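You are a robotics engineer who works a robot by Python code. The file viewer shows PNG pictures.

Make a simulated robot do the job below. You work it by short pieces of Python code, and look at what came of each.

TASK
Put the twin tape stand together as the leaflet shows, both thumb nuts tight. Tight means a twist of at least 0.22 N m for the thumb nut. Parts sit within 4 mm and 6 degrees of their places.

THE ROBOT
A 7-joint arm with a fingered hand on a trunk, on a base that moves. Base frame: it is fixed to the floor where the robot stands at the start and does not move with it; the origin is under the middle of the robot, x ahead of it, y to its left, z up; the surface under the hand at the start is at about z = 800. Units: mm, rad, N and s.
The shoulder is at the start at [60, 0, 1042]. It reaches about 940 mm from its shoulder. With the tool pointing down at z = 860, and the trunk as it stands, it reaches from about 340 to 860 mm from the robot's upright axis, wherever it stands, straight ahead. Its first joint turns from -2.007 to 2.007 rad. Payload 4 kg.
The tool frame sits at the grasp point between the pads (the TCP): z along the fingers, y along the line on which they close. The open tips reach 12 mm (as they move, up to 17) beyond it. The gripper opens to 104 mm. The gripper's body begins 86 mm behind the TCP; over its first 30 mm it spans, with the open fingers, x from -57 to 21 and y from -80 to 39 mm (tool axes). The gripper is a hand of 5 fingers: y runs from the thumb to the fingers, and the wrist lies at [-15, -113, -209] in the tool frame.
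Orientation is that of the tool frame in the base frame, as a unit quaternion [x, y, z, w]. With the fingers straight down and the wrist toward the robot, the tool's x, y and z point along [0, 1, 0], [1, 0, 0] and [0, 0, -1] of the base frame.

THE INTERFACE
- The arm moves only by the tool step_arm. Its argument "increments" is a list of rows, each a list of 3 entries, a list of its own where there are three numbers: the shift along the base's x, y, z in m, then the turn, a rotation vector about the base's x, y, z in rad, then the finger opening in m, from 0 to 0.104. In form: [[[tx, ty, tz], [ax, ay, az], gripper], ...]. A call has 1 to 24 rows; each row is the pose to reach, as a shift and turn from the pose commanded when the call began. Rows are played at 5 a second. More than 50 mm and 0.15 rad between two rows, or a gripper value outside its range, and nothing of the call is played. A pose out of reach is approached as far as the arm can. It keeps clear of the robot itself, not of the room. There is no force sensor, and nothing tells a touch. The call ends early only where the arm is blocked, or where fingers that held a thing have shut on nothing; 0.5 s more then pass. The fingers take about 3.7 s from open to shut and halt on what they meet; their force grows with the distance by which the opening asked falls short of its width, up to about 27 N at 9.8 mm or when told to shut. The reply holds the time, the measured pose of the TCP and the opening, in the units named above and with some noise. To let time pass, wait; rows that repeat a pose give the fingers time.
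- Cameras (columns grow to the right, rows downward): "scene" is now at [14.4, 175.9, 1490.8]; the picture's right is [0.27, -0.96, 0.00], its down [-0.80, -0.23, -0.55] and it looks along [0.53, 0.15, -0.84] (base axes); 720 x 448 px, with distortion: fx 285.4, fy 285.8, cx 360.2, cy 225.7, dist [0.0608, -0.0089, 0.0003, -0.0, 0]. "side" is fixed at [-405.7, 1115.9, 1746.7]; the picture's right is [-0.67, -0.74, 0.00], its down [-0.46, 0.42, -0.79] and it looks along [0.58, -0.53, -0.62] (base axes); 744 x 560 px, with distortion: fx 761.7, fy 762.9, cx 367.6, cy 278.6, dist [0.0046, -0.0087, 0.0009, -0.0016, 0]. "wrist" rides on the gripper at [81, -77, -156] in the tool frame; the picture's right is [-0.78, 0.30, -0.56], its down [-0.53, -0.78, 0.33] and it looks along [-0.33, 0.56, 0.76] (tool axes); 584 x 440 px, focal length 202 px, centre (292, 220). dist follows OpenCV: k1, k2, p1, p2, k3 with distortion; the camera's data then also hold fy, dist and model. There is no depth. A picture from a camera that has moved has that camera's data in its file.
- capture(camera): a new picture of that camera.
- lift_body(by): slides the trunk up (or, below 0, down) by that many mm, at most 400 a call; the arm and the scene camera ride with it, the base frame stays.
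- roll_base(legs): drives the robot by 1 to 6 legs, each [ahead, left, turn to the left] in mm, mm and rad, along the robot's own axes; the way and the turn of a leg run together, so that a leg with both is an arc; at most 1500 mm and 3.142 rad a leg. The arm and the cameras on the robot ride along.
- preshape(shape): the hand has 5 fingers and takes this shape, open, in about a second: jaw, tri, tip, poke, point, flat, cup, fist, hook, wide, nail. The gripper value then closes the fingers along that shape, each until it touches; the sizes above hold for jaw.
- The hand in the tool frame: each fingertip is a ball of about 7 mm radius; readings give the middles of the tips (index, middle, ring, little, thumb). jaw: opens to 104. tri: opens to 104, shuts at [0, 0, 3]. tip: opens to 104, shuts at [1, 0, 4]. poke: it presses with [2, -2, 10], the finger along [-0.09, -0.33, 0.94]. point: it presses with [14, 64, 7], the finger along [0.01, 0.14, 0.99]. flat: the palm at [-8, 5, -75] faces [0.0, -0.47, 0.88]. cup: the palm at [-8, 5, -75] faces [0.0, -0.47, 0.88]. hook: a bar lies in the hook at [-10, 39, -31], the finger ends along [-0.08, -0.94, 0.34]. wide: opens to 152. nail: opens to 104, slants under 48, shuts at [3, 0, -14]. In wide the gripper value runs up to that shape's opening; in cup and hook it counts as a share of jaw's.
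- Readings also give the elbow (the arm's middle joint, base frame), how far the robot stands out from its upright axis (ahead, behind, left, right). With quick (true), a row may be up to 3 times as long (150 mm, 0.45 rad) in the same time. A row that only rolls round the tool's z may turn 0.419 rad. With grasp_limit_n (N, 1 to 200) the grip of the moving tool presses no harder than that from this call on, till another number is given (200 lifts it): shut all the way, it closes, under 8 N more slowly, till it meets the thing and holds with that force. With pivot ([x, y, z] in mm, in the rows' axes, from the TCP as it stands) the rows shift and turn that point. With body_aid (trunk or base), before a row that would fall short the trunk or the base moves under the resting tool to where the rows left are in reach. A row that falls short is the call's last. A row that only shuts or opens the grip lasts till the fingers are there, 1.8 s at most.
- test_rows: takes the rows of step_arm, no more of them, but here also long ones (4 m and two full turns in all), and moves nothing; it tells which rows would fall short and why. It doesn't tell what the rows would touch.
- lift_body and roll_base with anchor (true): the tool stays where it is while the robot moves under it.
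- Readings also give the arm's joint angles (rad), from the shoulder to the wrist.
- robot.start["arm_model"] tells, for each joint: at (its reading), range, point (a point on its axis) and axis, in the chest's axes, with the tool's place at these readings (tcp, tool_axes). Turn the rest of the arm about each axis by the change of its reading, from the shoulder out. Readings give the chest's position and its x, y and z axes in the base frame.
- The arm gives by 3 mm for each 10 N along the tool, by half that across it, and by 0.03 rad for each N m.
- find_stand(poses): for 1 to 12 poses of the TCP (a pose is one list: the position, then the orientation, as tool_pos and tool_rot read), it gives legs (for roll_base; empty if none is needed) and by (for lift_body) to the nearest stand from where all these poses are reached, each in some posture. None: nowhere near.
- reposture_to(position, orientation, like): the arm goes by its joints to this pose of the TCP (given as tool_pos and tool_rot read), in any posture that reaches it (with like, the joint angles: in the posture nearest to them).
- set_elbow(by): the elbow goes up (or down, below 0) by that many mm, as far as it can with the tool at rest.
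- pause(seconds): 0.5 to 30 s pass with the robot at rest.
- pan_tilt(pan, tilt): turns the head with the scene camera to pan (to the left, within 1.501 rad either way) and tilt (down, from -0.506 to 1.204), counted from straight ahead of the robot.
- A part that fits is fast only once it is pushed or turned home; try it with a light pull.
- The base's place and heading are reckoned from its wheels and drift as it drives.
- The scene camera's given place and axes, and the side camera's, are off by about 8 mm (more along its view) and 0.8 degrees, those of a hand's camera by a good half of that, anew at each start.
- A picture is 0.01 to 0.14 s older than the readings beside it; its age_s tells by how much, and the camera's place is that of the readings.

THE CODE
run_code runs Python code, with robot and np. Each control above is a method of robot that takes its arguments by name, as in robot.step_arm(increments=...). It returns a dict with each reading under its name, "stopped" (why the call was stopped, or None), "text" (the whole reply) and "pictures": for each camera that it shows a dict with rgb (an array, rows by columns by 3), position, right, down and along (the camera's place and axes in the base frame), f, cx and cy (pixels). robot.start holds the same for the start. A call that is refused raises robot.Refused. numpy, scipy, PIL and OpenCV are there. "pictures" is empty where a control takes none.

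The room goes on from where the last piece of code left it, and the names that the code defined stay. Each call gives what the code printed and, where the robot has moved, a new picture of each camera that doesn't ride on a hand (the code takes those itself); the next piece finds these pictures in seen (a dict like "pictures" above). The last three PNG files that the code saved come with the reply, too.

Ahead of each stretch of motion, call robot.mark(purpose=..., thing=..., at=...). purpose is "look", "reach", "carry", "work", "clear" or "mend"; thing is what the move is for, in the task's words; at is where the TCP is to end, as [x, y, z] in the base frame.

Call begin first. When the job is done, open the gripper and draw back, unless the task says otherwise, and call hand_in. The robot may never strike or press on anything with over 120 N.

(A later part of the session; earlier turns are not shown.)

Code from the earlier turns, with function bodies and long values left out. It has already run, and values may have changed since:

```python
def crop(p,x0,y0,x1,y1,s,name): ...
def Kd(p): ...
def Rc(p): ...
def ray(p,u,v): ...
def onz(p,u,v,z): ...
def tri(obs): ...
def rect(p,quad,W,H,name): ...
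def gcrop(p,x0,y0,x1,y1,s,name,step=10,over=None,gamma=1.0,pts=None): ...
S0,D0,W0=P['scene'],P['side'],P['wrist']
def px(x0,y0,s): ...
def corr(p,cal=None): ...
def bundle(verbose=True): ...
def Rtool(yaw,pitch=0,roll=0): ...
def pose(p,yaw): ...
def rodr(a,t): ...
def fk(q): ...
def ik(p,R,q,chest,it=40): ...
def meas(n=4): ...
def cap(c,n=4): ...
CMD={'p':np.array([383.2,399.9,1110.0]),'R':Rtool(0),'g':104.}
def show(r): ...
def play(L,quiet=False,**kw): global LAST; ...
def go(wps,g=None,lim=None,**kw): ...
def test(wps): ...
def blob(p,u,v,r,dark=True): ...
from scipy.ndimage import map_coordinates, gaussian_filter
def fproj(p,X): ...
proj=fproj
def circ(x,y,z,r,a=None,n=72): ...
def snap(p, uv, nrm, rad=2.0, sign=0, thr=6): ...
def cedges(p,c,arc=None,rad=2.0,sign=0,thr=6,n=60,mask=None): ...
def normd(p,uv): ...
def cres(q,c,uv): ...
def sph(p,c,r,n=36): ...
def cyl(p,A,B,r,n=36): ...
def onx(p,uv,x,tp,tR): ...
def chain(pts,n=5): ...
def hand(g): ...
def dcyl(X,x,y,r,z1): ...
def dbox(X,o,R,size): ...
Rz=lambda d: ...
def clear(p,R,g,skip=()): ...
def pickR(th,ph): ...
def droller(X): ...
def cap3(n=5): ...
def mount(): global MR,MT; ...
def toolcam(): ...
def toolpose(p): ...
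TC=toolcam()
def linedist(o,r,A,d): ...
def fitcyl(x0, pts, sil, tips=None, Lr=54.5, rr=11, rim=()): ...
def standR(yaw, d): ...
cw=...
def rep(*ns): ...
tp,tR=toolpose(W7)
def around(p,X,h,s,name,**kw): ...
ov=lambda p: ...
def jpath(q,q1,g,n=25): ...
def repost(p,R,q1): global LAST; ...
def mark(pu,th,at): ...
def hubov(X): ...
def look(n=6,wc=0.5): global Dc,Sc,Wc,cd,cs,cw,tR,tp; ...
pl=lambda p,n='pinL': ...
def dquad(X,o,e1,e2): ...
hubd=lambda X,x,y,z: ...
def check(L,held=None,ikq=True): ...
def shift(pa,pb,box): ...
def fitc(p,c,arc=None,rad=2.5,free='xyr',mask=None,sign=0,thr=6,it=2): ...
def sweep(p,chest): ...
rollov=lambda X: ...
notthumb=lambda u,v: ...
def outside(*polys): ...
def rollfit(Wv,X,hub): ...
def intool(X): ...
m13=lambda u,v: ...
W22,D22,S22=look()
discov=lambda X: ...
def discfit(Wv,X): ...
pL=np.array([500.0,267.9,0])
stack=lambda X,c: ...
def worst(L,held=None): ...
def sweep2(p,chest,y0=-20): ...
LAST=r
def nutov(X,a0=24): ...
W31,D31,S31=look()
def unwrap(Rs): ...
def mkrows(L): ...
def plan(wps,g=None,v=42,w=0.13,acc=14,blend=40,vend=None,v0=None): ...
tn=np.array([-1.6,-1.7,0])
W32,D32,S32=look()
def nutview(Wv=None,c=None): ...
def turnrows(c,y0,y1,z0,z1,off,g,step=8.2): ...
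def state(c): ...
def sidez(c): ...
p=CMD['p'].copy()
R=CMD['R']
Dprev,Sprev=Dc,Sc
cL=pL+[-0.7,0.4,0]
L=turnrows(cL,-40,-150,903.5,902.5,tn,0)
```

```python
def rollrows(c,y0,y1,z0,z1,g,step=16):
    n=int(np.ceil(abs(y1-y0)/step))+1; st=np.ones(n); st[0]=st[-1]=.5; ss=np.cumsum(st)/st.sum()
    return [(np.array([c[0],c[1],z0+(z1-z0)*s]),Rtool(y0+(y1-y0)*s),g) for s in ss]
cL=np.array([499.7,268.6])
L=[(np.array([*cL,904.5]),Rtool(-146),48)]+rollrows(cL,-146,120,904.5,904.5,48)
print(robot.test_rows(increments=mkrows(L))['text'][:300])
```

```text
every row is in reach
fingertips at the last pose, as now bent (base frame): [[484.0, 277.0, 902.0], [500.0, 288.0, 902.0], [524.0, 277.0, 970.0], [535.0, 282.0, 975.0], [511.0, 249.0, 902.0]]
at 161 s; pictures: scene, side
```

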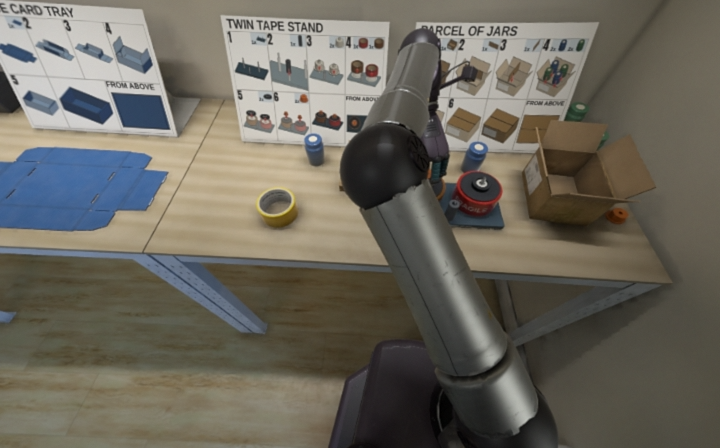

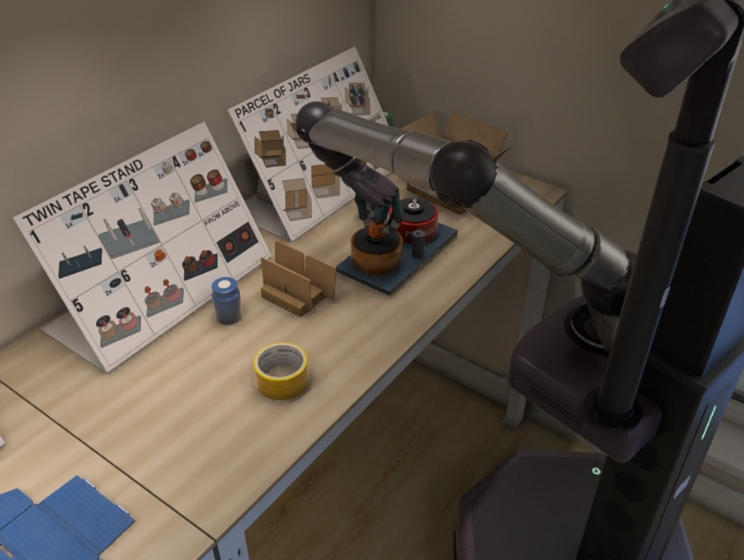

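```python
L=[(np.array([*cL,904.5]),Rtool(-146),48)]+rollrows(cL,-146,165,904.5,904.5,48)
t=robot.test_rows(increments=mkrows(L))['text']; print(t[:200],len(L)); assert t.startswith('every')
play([(CMD['p'],CMD['R'],48)],quiet=True)
play(L)
state(pL); print(LAST['elbow'],LAST.get("joints allow a turn about the tool's z of"))
```

```text
every row is in reach
fingertips at the last pose, as now bent (base frame): [[482.0, 263.0, 902.0], [485.0, 282.0, 902.0], [511.0, 291.0, 970.0], [515.0, 302.0, 975.0], [520.0, 262.0, 902.0]] 22
stopped None | t 167.6 pos [500.8, 268.5, 904.9] cmd [499.7 268.6 904.5] yaw 164.9 z [-0.007 -0.    -1.   ] w 48.8 
  q [-0.126, 0.724, 0.202, 1.114, 0.215, 1.864, -2.557] tips [[9.7, 31.0, 3.9], [-9.0, 31.2, 4.3], [-24.7, -7.5, -55.3], [-36.2, -7.8, -61.7], [-0.1, -33.1, 1.9]] chest [3.9, 120.5, 940.2]
tool [499.9 268.5 904.7] cam-cmd [-0.7 -0.2  0.1] [ 0.1   0.24 -0.28]
disc in tool [ 0.27  0.24 36.72]
hole px [291.52 256.56] disc (array([499.42023014, 268.3721517 , 867.87409503,  46.        ]), 51, 0.15)
[291.6, 147.7, 1204.2] [2.443, -0.698]
at 168 s; pictures: scene, side, a.png
```

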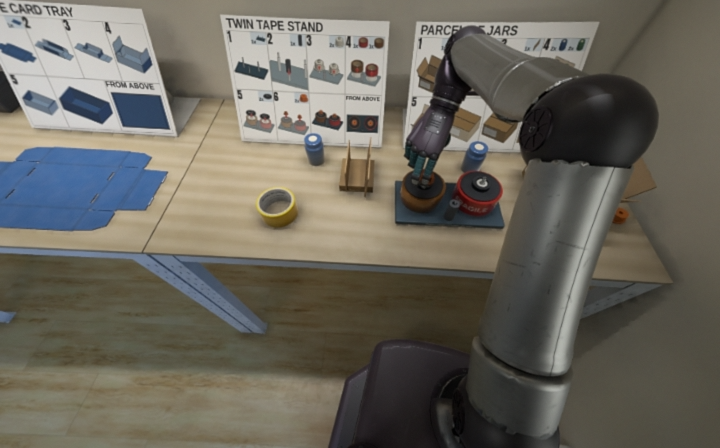

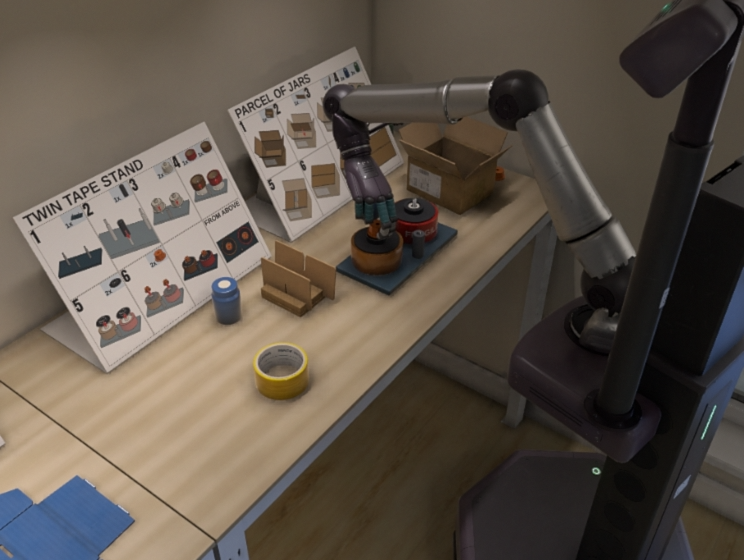

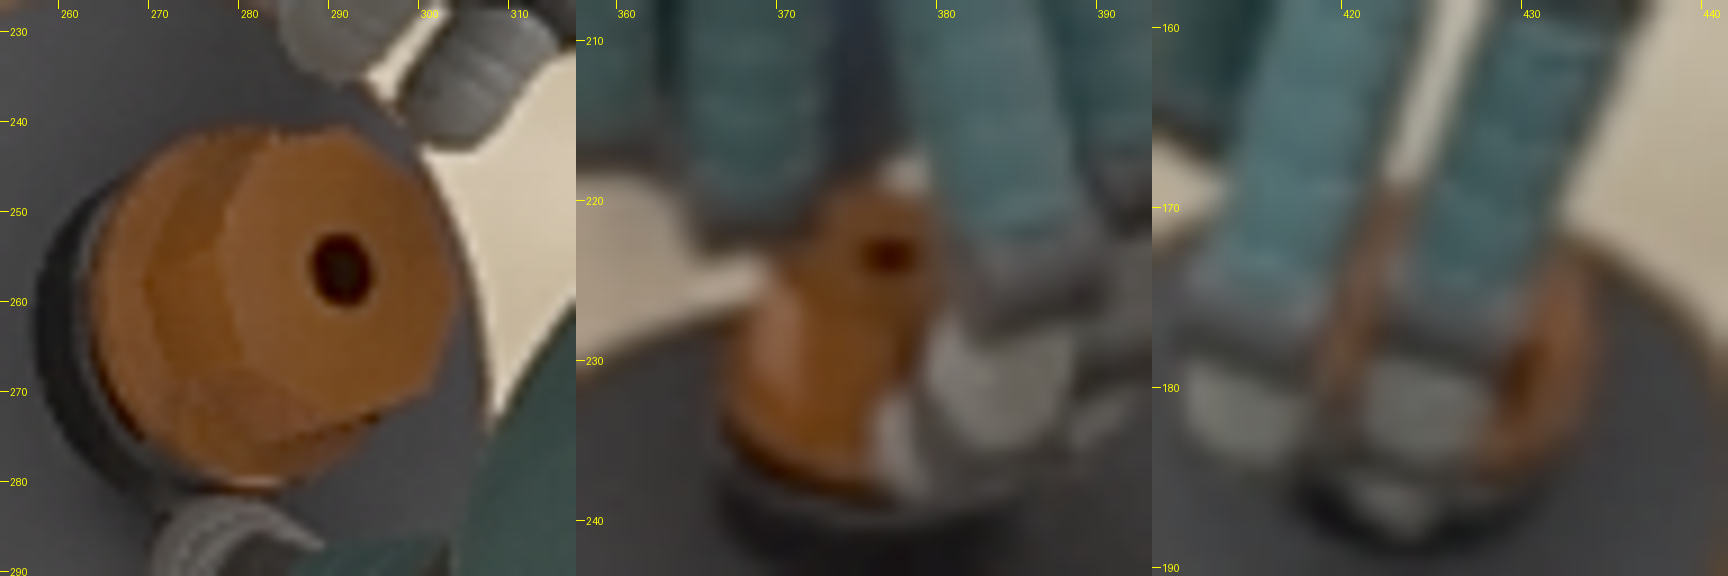

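```python
def sidez(c,z=None):
    q=corr(Dc); uv=blob(Dc,*proj(q,[c[0],c[1],z or tp[2]+.5])[0],2.6); r=ray(q,*uv); o=q['position']; t=((np.array(c[:2])-o[:2])@r[:2])/(r[:2]@r[:2]); return (o+t*r).round(2)
print(sidez([498.6,268.4]))
def stroke(c,y0,y1,z0,z1,lim=12,step=12):
    play([(np.array([*c,z0]),Rtool(y0),0)],quiet=True,grasp_limit_n=lim)
    if LAST['width']>30: play([(np.array([*c,z0]),Rtool(y0),0)],quiet=True)
    print('gripped',LAST['width'],LAST['fingertips'])
    L=rollrows(c,y0,y1,z0,z1,0,step)
    t=robot.test_rows(increments=mkrows(L[1::2]+L[-1:]))['text']; assert t.startswith('every'),t
    play(L)
try:
    stroke(cL,165,-145,903.5,902)
except robot.Refused as e: print(e)
state(pL)
```

```text
[498.69 268.5  905.71]
gripped 25.2 [[8.9, 21.3, 3.7], [-8.1, 19.1, 3.4], [-25.2, -6.2, -58.3], [-35.7, -8.2, -63.7], [-0.2, -19.9, 2.3]]
stopped None | t 175.9 pos [500.0, 268.7, 901.9] cmd [499.7 268.6 902. ] yaw -145.3 z [ 0.004 -0.    -1.   ] w 24.6 
  q [-0.822, 0.845, -0.812, 1.119, 0.264, 1.955, 2.595] tips [[9.2, 20.5, 3.1], [-8.7, 17.5, 4.1], [-24.7, -3.9, -64.9], [-36.7, -5.0, -71.9], [0.2, -18.8, 2.8]] chest [1.4, 120.0, 941.0]
tool [498.7 268.9 902.2] cam-cmd [-2.4  0.5  0.5] [ 0.15 -0.12 -0.27]
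disc in tool [ 1.68 -0.52 33.63]
hole px [292.32 255.62] disc (array([500.11123966, 267.8801354 , 868.55402422,  46.        ]), 65, 0.1)
at 176 s; pictures: scene, side, a.png
```

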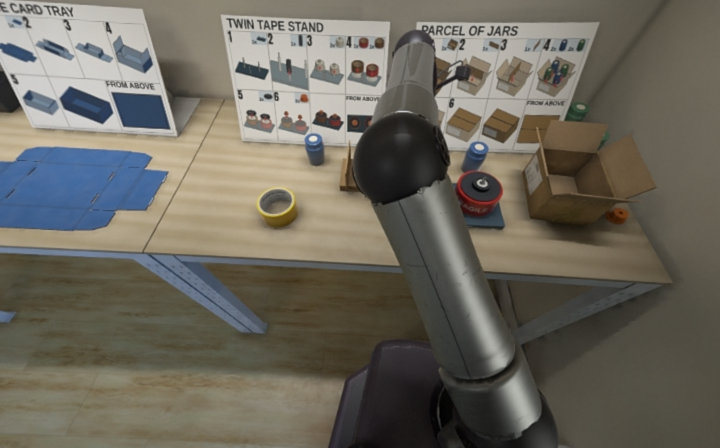

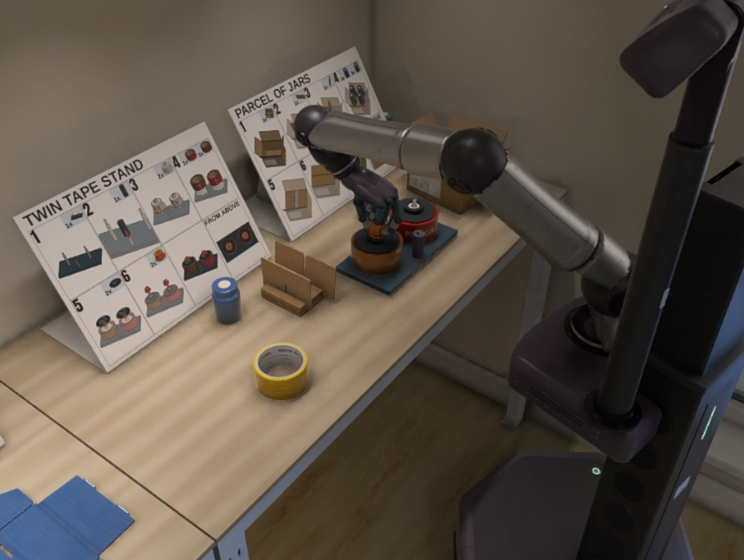

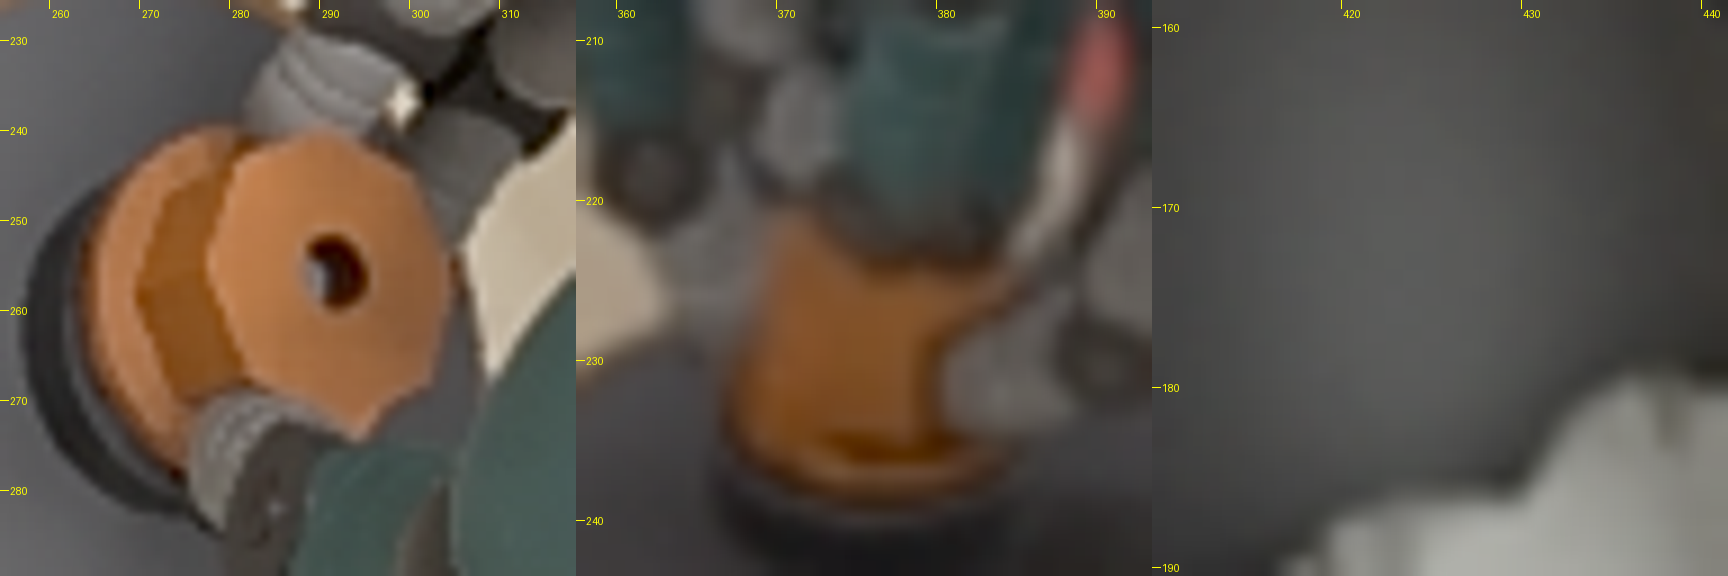

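```python
def back(c,y0,y1,z1,g=46):
    z0=CMD['p'][2]; L=rollrows(c,y0,y1,z0,z1,g,20)
    t=robot.test_rows(increments=mkrows(L))['text']; assert t.startswith('every'),t
    play([(CMD['p'],CMD['R'],g)],quiet=True); play(L)
back(cL,-145,170,902)
state(pL); print(sidez([498.6,268.4],904))
```

```text
stopped None | t 182.0 pos [500.4, 267.2, 902.7] cmd [499.7 268.6 902. ] yaw 170.0 z [-0.001  0.002 -1.   ] w 47.6 
  q [-0.044, 0.752, 0.387, 1.108, 0.082, 1.873, -2.559] tips [[7.8, 30.2, 3.7], [-7.8, 31.8, 3.4], [-25.3, -7.8, -55.4], [-35.9, -8.9, -62.3], [-0.7, -31.0, 2.7]] chest [2.1, 117.7, 942.2]
tool [500.2 267.4 902.1] cam-cmd [ 0.3 -1.  -0.4] [0.05 0.02 0.07]
disc in tool [-0.25  0.08 34.81]
hole px [292.87 256.72] disc (array([500.15600829, 267.66880794, 867.3969753 ,  46.        ]), 64, 0.16)
[499.26 269.1  905.48]
at 182 s; pictures: scene, side, a.png
```

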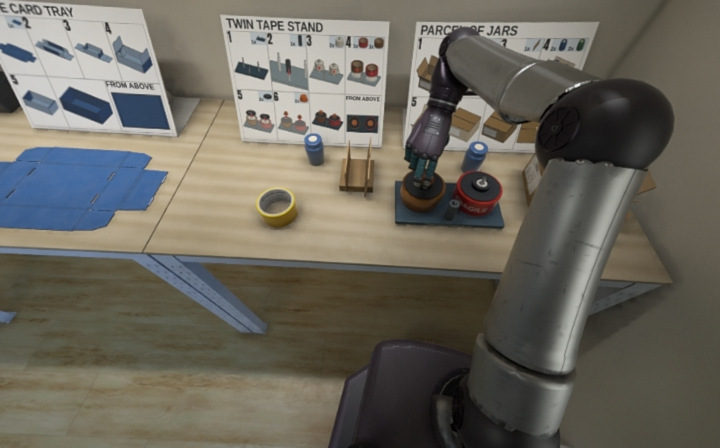

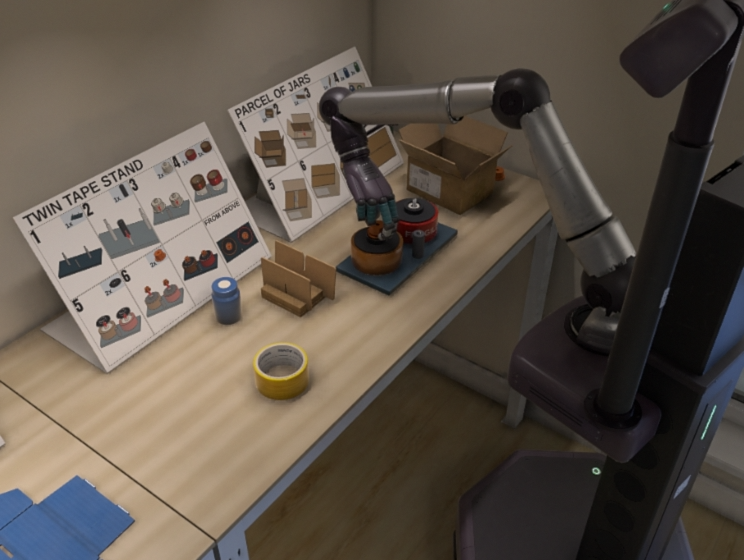

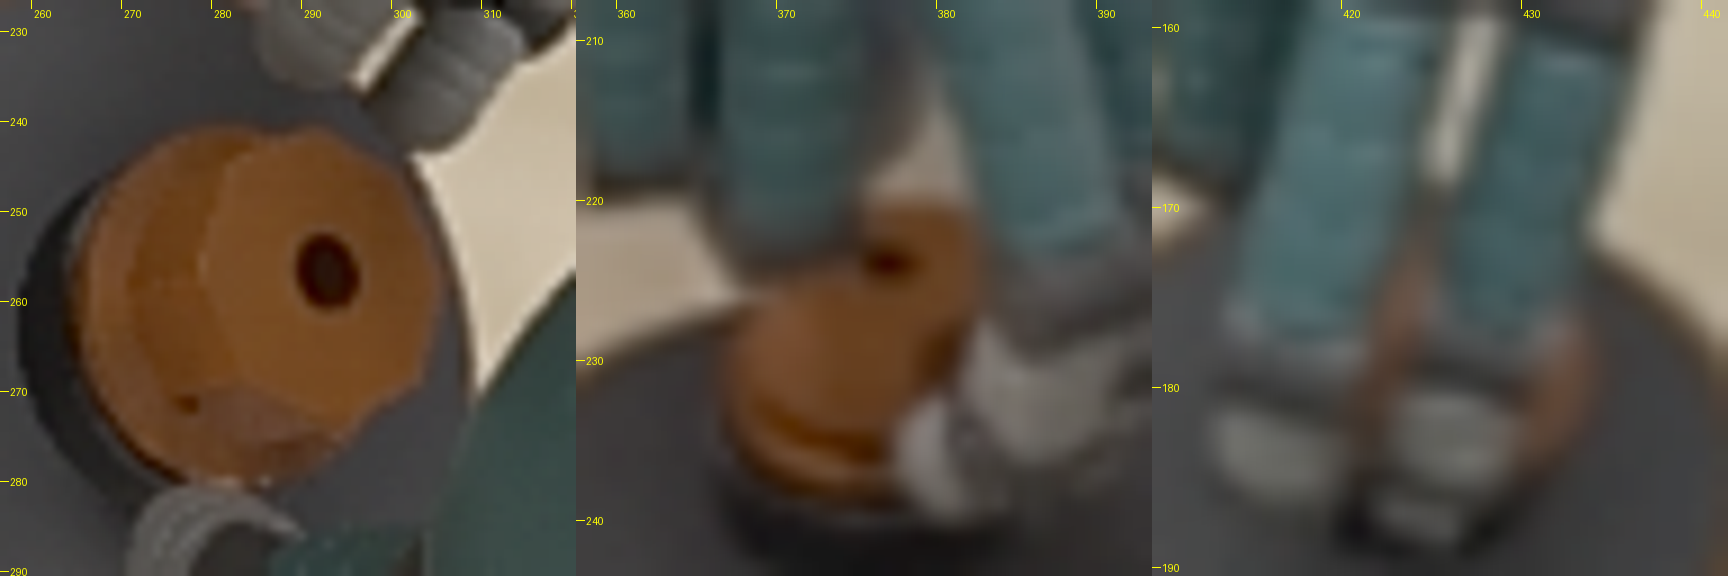

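```python
def octang(Wv=None):
    # angle of the nut's corners in the tool frame, from the top face's outline
    Wv=Wv or Wc; q=corr(TC); uv=blob(Wv,292.5,257,5.8); r=ray(q,*uv); best=[]
    if 'sm' not in Wv: Wv['sm']=[gaussian_filter(Wv['img'][...,c],0.5) for c in range(3)]
    def score(x):
        c=q['position']+r*(-2-q['position'][2])/r[2]+[x[1],x[2],0]; a=np.radians(x[0]+45*np.arange(9)); s=0; I=[]
        for rr in (x[3]-.6,x[3]+.6):
            T=circ(*c,rr,a=a); U=proj(q,np.vstack([np.linspace(T[i],T[i+1],13)[:-1] for i in range(8)]))
            I.append(np.stack([map_coordinates(Wv['sm'][k],[U[:,1],U[:,0]],order=1) for k in range(3)],1))
        return np.sqrt(np.linalg.norm(I[0]-I[1],axis=1)+1).mean()
    from scipy.optimize import minimize
    res=[minimize(lambda x:-score(x),[a0,0,0,15.9],method='Nelder-Mead',options={'initial_simplex':np.array([a0,0,0,15.9])+np.vstack([np.zeros(4),np.diag([4,.4,.4,.3])]),'xatol':.02,'fatol':1e-4}) for a0 in (0,11,22,34)]
    b=min(res,key=lambda s:s.fun); return round(b.x[0]%45,1),b.x[1:].round(1),round(-b.fun,2)
def platepose():
    return [shift(D22,Dc,b) for b in [(378,280,400,298),(330,260,348,278),(446,222,464,242)]]
print(octang(),platepose())
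stroke(cL,170,-145,902,901,lim=8)
state(pL); print(octang(),platepose())
```

```text
(np.float64(26.2), array([-1.4,  0.8, 17.4]), np.float64(4.24)) [(array([0.01, 0.04], dtype=float32), 0.995), (array([0.24, 0.08], dtype=float32), 0.983), (array([-0.07, -0.03], dtype=float32), 0.997)]
gripped 26.7 [[8.4, 20.2, 4.5], [-8.9, 18.8, 3.2], [-25.1, -6.3, -60.1], [-36.4, -7.9, -67.4], [-0.1, -20.9, 2.1]]
stopped None | t 190.6 pos [499.2, 267.8, 902.3] cmd [499.7 268.6 901. ] yaw -145.3 z [ 0.005 -0.003 -1.   ] w 23.6 
  q [-0.791, 0.822, -0.738, 1.121, 0.22, 1.946, 2.632] tips [[7.9, 19.4, 3.2], [-9.3, 18.1, 4.5], [-24.3, -5.1, -64.7], [-36.8, -4.8, -71.5], [1.2, -20.5, 2.6]] chest [2.2, 120.8, 940.7]
tool [498.1 267.4 902. ] cam-cmd [-2.8 -1.5  0.8] [-0.21 -0.02 -0.28]
disc in tool [ 0.39 -1.55 32.35]
hole px [292.54 257.16] disc (array([499.55249722, 267.89056315, 869.63656439,  46.        ]), 63, 0.17)
(np.float64(15.6), array([ 0. , -0.1, 16.2]), np.float64(5.84)) [(array([-0.22,  0.06], dtype=float32), 0.942), (array([0.6 , 0.21], dtype=float32), 0.91), (array([ 0.01, -0.02], dtype=float32), 0.998)]
at 191 s; pictures: scene, side, a.png
```

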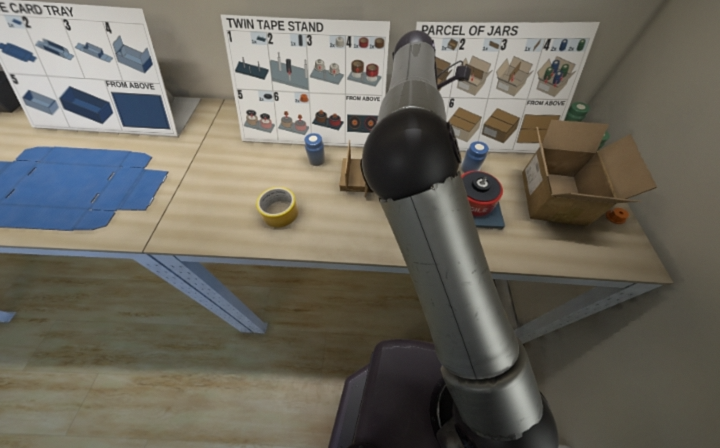

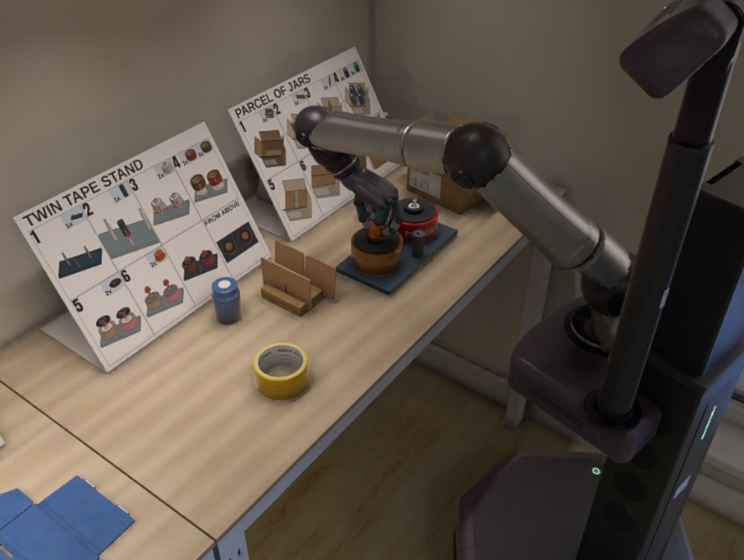

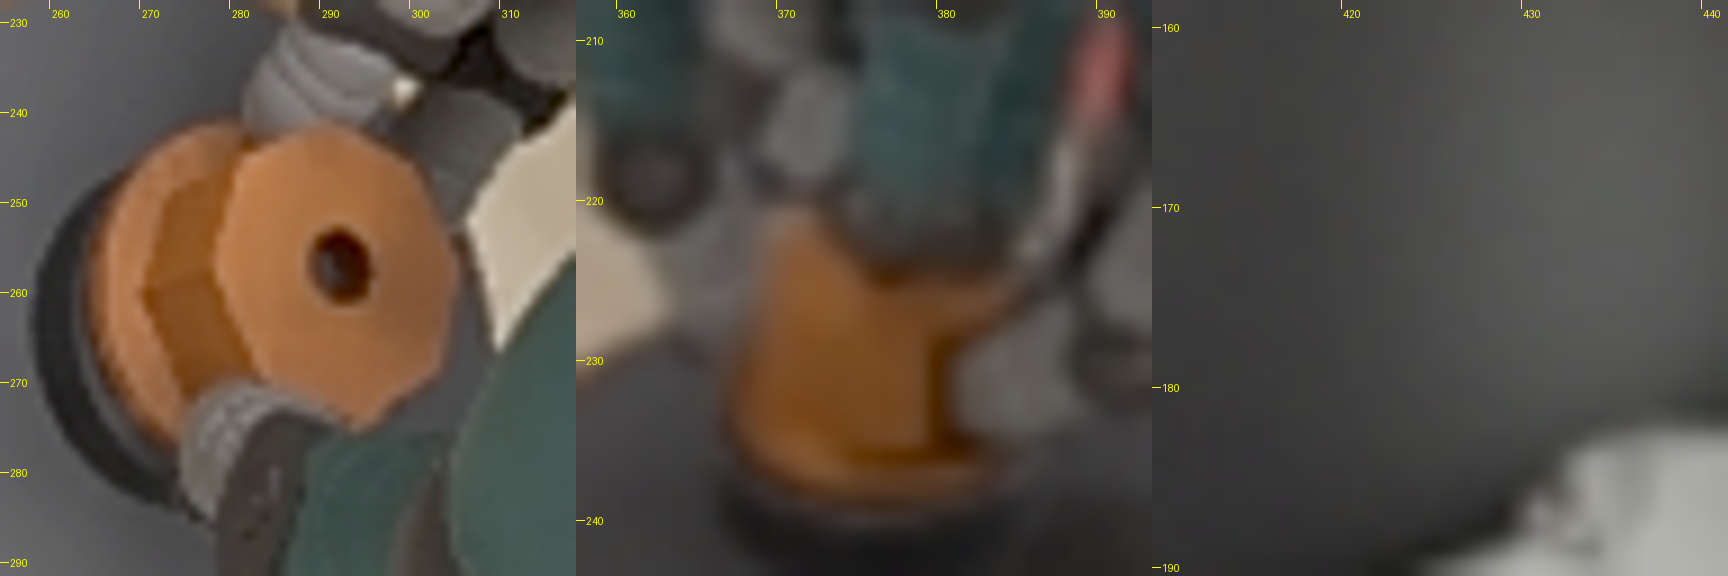

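```python
def profile(D,c,r=20.0,zs=np.arange(868,900,1.0)):
    q=corr(D); az=np.arctan2(q['position'][1]-c[1],q['position'][0]-c[0]); a=az+np.radians(np.linspace(-30,5,12))
    out=[]
    for z in zs:
        U=proj(q,circ(c[0],c[1],z,r,a=a)); out.append([map_coordinates(D['img'][...,k],[U[:,1],U[:,0]],order=1).mean() for k in (0,2)])
    return np.array(out)
cs0=[498.6,268.4]
np.set_printoptions(suppress=True,linewidth=250)
print('z   ',' '.join('%3d'%z for z in range(868,900)))
for nm,D in (('none',D32),('906',Dprev),('now',Dc)):
    pr=profile(D,cs0); print(nm.ljust(4),' '.join('%3d'%v for v in pr[:,0]-pr[:,1])); print('  B ',' '.join('%3d'%v for v in pr[:,1]))
pr=profile(D0,[400.6,69.5],zs=np.arange(790,822,1.0)); print('z   ',' '.join('%3d'%z for z in range(790,822)));print('tab ',' '.join('%3d'%v for v in pr[:,0]));print('  B ',' '.join('%3d'%v for v in pr[:,1]))
gcrop(cw,250,232,312,292,16,'b.png',gamma=.55)
gcrop(corr(W31),250,232,312,292,16,'c.png',gamma=.55)
```

```text
z    868 869 870 871 872 873 874 875 876 877 878 879 880 881 882 883 884 885 886 887 888 889 890 891 892 893 894 895 896 897 898 899
none   0   0   0   0   0   0   0   0   0   0   1   1   2   2   3   4   5   5   6   7   8   8   8   8   8   8   8   8   8   8   9   9
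  B   22  18  14  10   8   8   7   7   8   9  11  15  19  21  20  18  19  23  30  38  41  41  38  38  38  38  38  38  38  37  35  33
906    1   0   0   0   0   0   0   0   0   0   0   1   2   4   7  10  15  20  26  32  36  39  40  39  37  35  32  30  28  26  25  23
  B   20  17  12   9   7   6   6   6   7   8  10  14  18  18  14   9   7   7  10  16  19  19  18  18  20  25  30  34  36  38  38  39
now    0   0   0   0   0   0   0   0   0   1   2   5   7  12  18  24  32  40  46  52  57  60  62  63  64  65  65  66  66  67  67  67
  B   19  16  12   9   7   7   7   7   7   9  10  13  16  15  12  10  11  13  14  14  12   8   6   7   8   8   9   9   9   9  10  10
z    790 791 792 793 794 795 796 797 798 799 800 801 802 803 804 805 806 807 808 809 810 811 812 813 814 815 816 817 818 819 820 821
tab  130 129 129 127 126 124 122 118 111 101  92  91  97 106 110 110 105  97  90  87  85  85  86  87  88  90  91  93  97 104 115 128
  B   89  88  88  87  86  84  80  74  64  49  35  28  28  30  30  28  23  16  10   8   8   8   9  10  10  10  10   9   9  11  16  22
at 191 s; pictures: b.png, c.png
```

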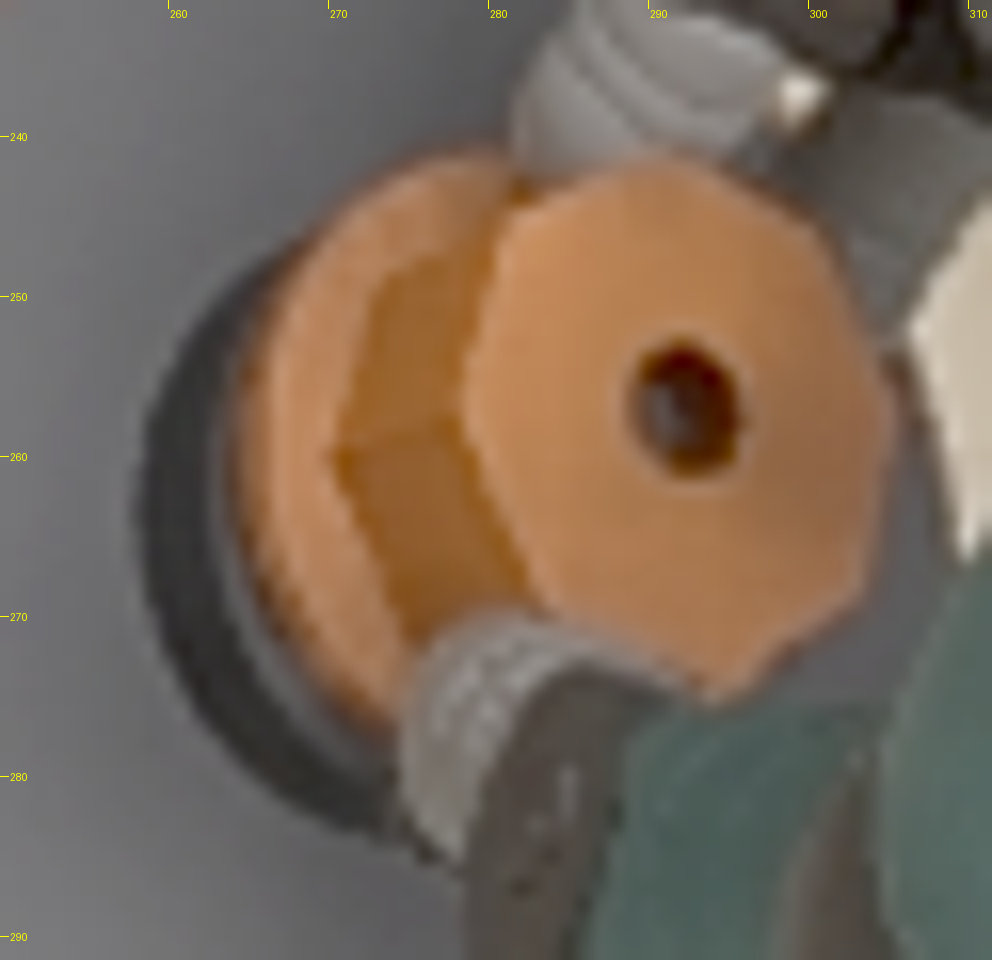

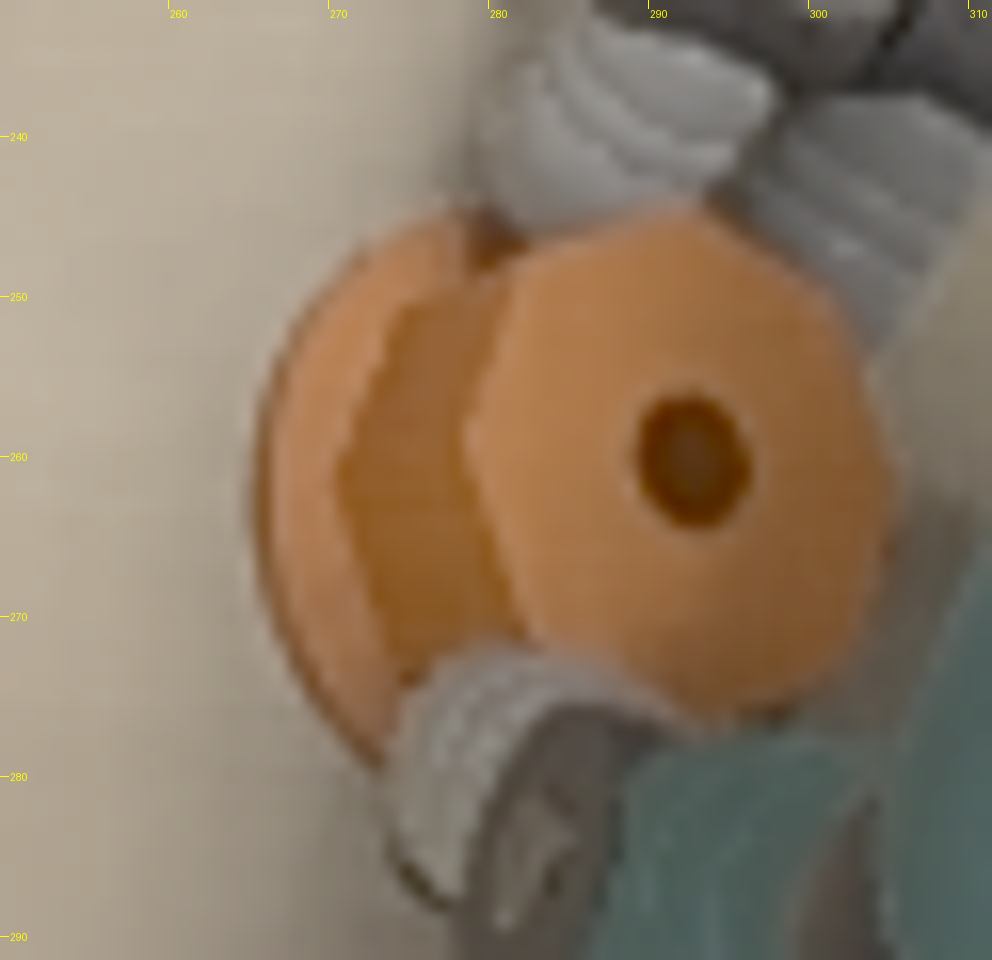

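```python
print(CMD)
state(pL)
```

```text
{'p': array([499.7, 268.6, 901. ]), 'R': Rotation.from_matrix(array([[ 0.57357644, -0.81915204,  0.        ],
                            [-0.81915204, -0.57357644, -0.        ],
                            [ 0.        ,  0.        , -1.        ]])), 'g': 0}
tool [498.1 267.4 902. ] cam-cmd [-2.8 -1.5  0.8] [-0.21 -0.02 -0.28]
disc in tool [ 0.38 -1.54 32.38]
hole px [292.54 257.15] disc (array([499.54836768, 267.89596907, 869.61641358,  46.        ]), 63, 0.09)
at 191 s; pictures: a.png
```

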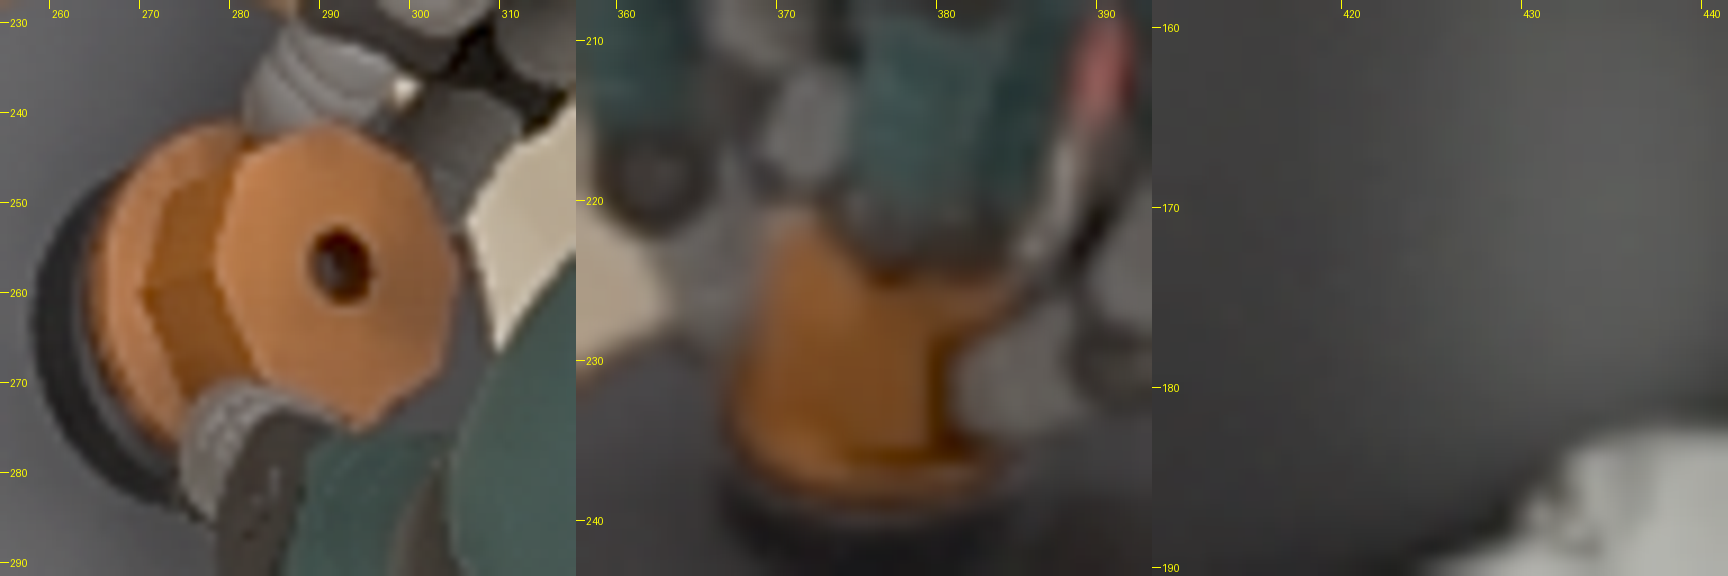

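```python
mark('work','thumb nut',[*cL,900])
L=rollrows(cL,-145,175,901,901,46,20); print(robot.test_rows(increments=mkrows(L))['text'])
y0=175 if robot.test_rows(increments=mkrows(L))['text'].startswith('every') else 170
back(cL,-145,y0,901)
stroke(cL,y0,-145,901,899.9,lim=12)
state(pL); print(octang(),platepose())
P=profile(Dc,pL); print(np.c_[np.arange(868,900,1.0),P].round(0)[5:22].tolist())
```

```text
every row is in reach
fingertips at the last pose, as now bent (base frame): [[481.0, 261.0, 898.0], [483.0, 278.0, 898.0], [506.0, 292.0, 967.0], [509.0, 304.0, 973.0], [520.0, 265.0, 899.0]]
stopped None | t 196.6 pos [501.4, 266.5, 900.7] cmd [499.7 268.6 901. ] yaw 174.8 z [-0.001  0.001 -1.   ] w 46.2 
  q [0.014, 0.787, 0.536, 1.096, -0.033, 1.897, -2.562] tips [[8.0, 30.1, 3.0], [-8.1, 30.2, 3.3], [-25.5, -6.8, -56.4], [-35.9, -8.1, -62.1], [-0.8, -31.1, 3.3]] chest [2.8, 120.8, 942.9]
gripped 24.4 [[9.5, 19.1, 3.8], [-8.4, 18.9, 2.7], [-25.6, -7.3, -62.3], [-36.1, -7.8, -68.2], [-0.4, -19.5, 2.3]]
stopped None | t 205.0 pos [498.7, 267.9, 901.1] cmd [499.7 268.6 899.9] yaw -145.3 z [-0.001 -0.006 -1.   ] w 23.5 
  q [-0.723, 0.789, -0.595, 1.121, 0.145, 1.936, 2.695] tips [[8.0, 18.8, 4.0], [-8.5, 17.7, 3.5], [-24.6, -4.2, -64.1], [-37.1, -5.6, -70.5], [0.9, -20.2, 2.8]] chest [2.2, 119.7, 942.7]
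tool [498.1 267.8 900.8] cam-cmd [-2.3 -1.   0.5] [-0.35  0.09 -0.23]
disc in tool [-0.01 -1.57 31.35]
hole px [293.47 257.15] disc (array([499.28659202, 268.46016191, 869.32648342,  46.        ]), 69, 0.11)
(np.float64(19.9), array([ 0.5, -0.6, 16.3]), np.float64(5.81)) [(array([-0.24,  0.06], dtype=float32), 0.949), (array([0.64, 0.16], dtype=float32), 0.904), (array([-0.02, -0.02], dtype=float32), 0.998)]
[[873.0, 9.0, 8.0], [874.0, 9.0, 8.0], [875.0, 10.0, 9.0], [876.0, 12.0, 10.0], [877.0, 15.0, 11.0], [878.0, 20.0, 13.0], [879.0, 26.0, 15.0], [880.0, 33.0, 16.0], [881.0, 40.0, 16.0], [882.0, 46.0, 16.0], [883.0, 54.0, 17.0], [884.0, 62.0, 18.0], [885.0, 63.0, 15.0], [886.0, 61.0, 9.0], [887.0, 59.0, 5.0], [888.0, 59.0, 3.0], [889.0, 60.0, 4.0]]
at 205 s; pictures: scene, side, a.png
```

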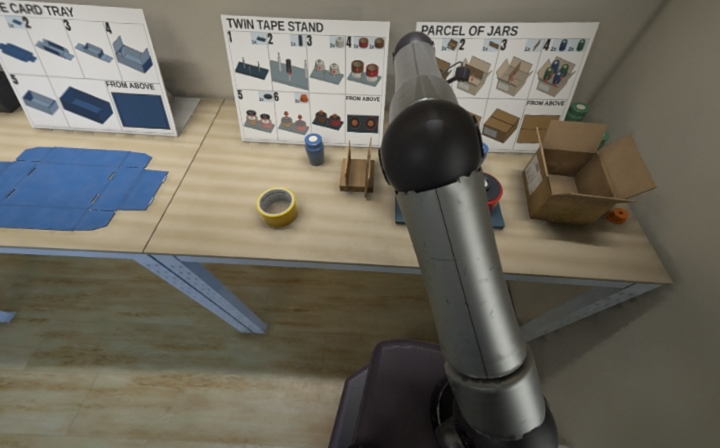

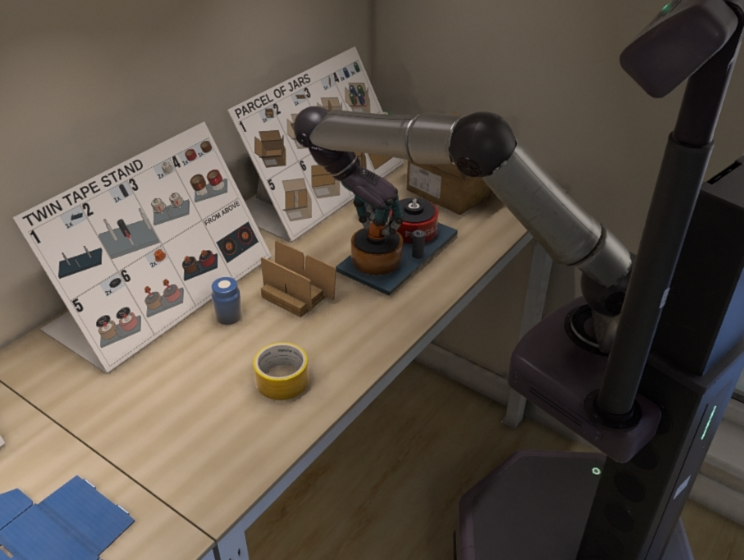

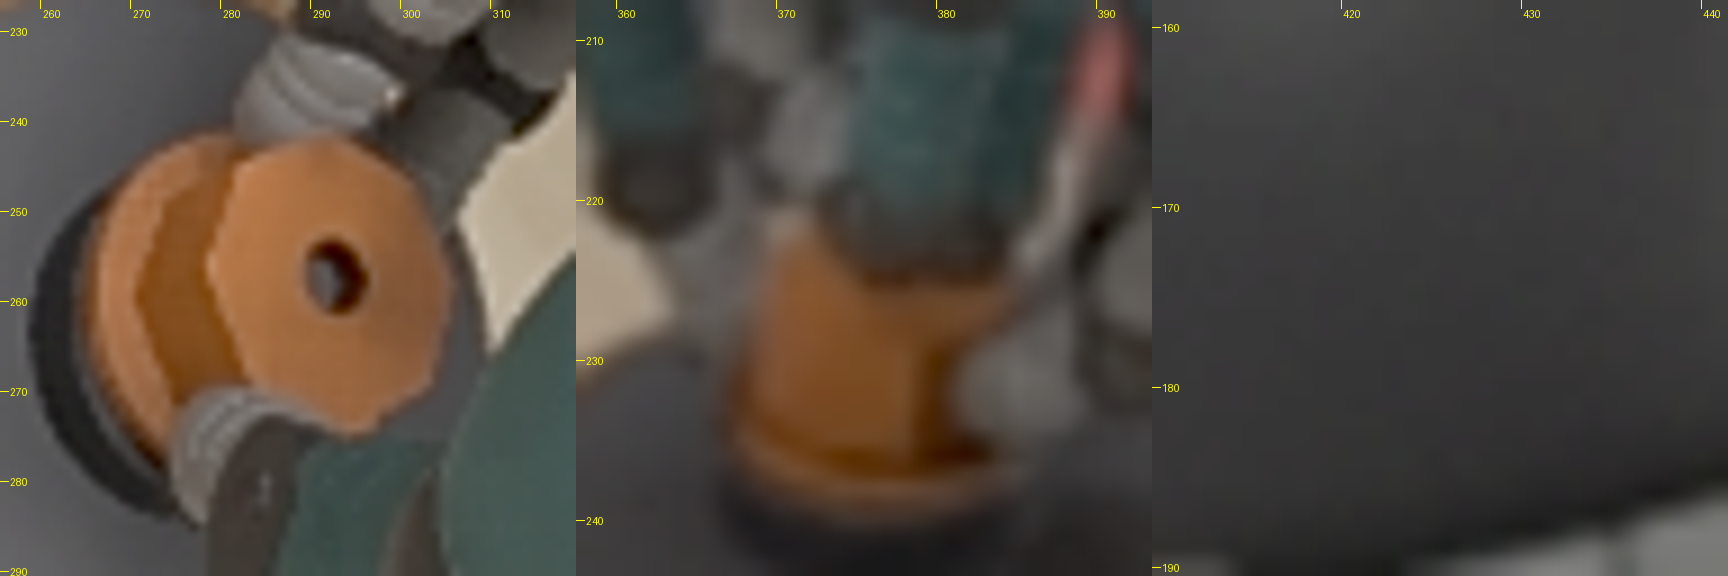

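```python
mark('work','thumb nut',[*cL,898.8])
back(cL,-145,172,899.9)
stroke(cL,172,-145,899.9,898.8,lim=12)
state(pL); print(octang(),platepose())
P=profile(Dc,pL); print(np.c_[np.arange(868,900,1.0),P].round(0)[5:22].tolist())
```

```text
stopped None | t 211.0 pos [500.3, 267.6, 899.9] cmd [499.7 268.6 899.9] yaw 172.1 z [-0.001  0.004 -1.   ] w 46.8 
  q [0.094, 0.819, 0.684, 1.105, -0.091, 1.881, -2.463] tips [[7.7, 29.9, 4.1], [-9.1, 30.7, 3.9], [-25.1, -7.5, -54.7], [-36.3, -8.1, -61.8], [0.6, -31.1, 3.6]] chest [2.5, 120.3, 940.5]
gripped 22.6 [[8.6, 19.3, 4.1], [-9.1, 18.0, 4.6], [-24.4, -6.8, -63.2], [-36.5, -8.3, -67.4], [0.0, -19.8, 2.3]]
stopped None | t 219.4 pos [499.5, 267.3, 899.5] cmd [499.7 268.6 898.8] yaw -145.2 z [-0.001 -0.006 -1.   ] w 23.7 
  q [-0.661, 0.763, -0.471, 1.122, 0.086, 1.927, 2.747] tips [[8.6, 19.3, 4.1], [-9.1, 18.0, 4.6], [-25.6, -3.8, -65.5], [-37.4, -5.2, -69.9], [0.9, -19.2, 2.6]] chest [1.0, 120.5, 940.0]
tool [498.8 267.6 898.6] cam-cmd [-1.6 -0.8 -1.2] [-0.22 -0.08 -0.24]
disc in tool [-0.23 -1.5  29.98]
hole px [294.26 257.2 ] disc (array([499.93566357, 268.47542156, 868.59219262,  46.        ]), 69, 0.07)
(np.float64(20.3), array([ 1. , -0.8, 16.3]), np.float64(5.72)) [(array([-0.24,  0.06], dtype=float32), 0.946), (array([0.43, 0.28], dtype=float32), 0.93), (array([-0.02, -0.01], dtype=float32), 0.999)]
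[[873.0, 9.0, 8.0], [874.0, 9.0, 8.0], [875.0, 10.0, 8.0], [876.0, 13.0, 9.0], [877.0, 16.0, 9.0], [878.0, 23.0, 12.0], [879.0, 31.0, 14.0], [880.0, 40.0, 17.0], [881.0, 49.0, 17.0], [882.0, 58.0, 18.0], [883.0, 65.0, 17.0], [884.0, 71.0, 15.0], [885.0, 73.0, 13.0], [886.0, 74.0, 10.0], [887.0, 74.0, 9.0], [888.0, 74.0, 8.0], [889.0, 74.0, 8.0]]
at 219 s; pictures: scene, side, a.png
```

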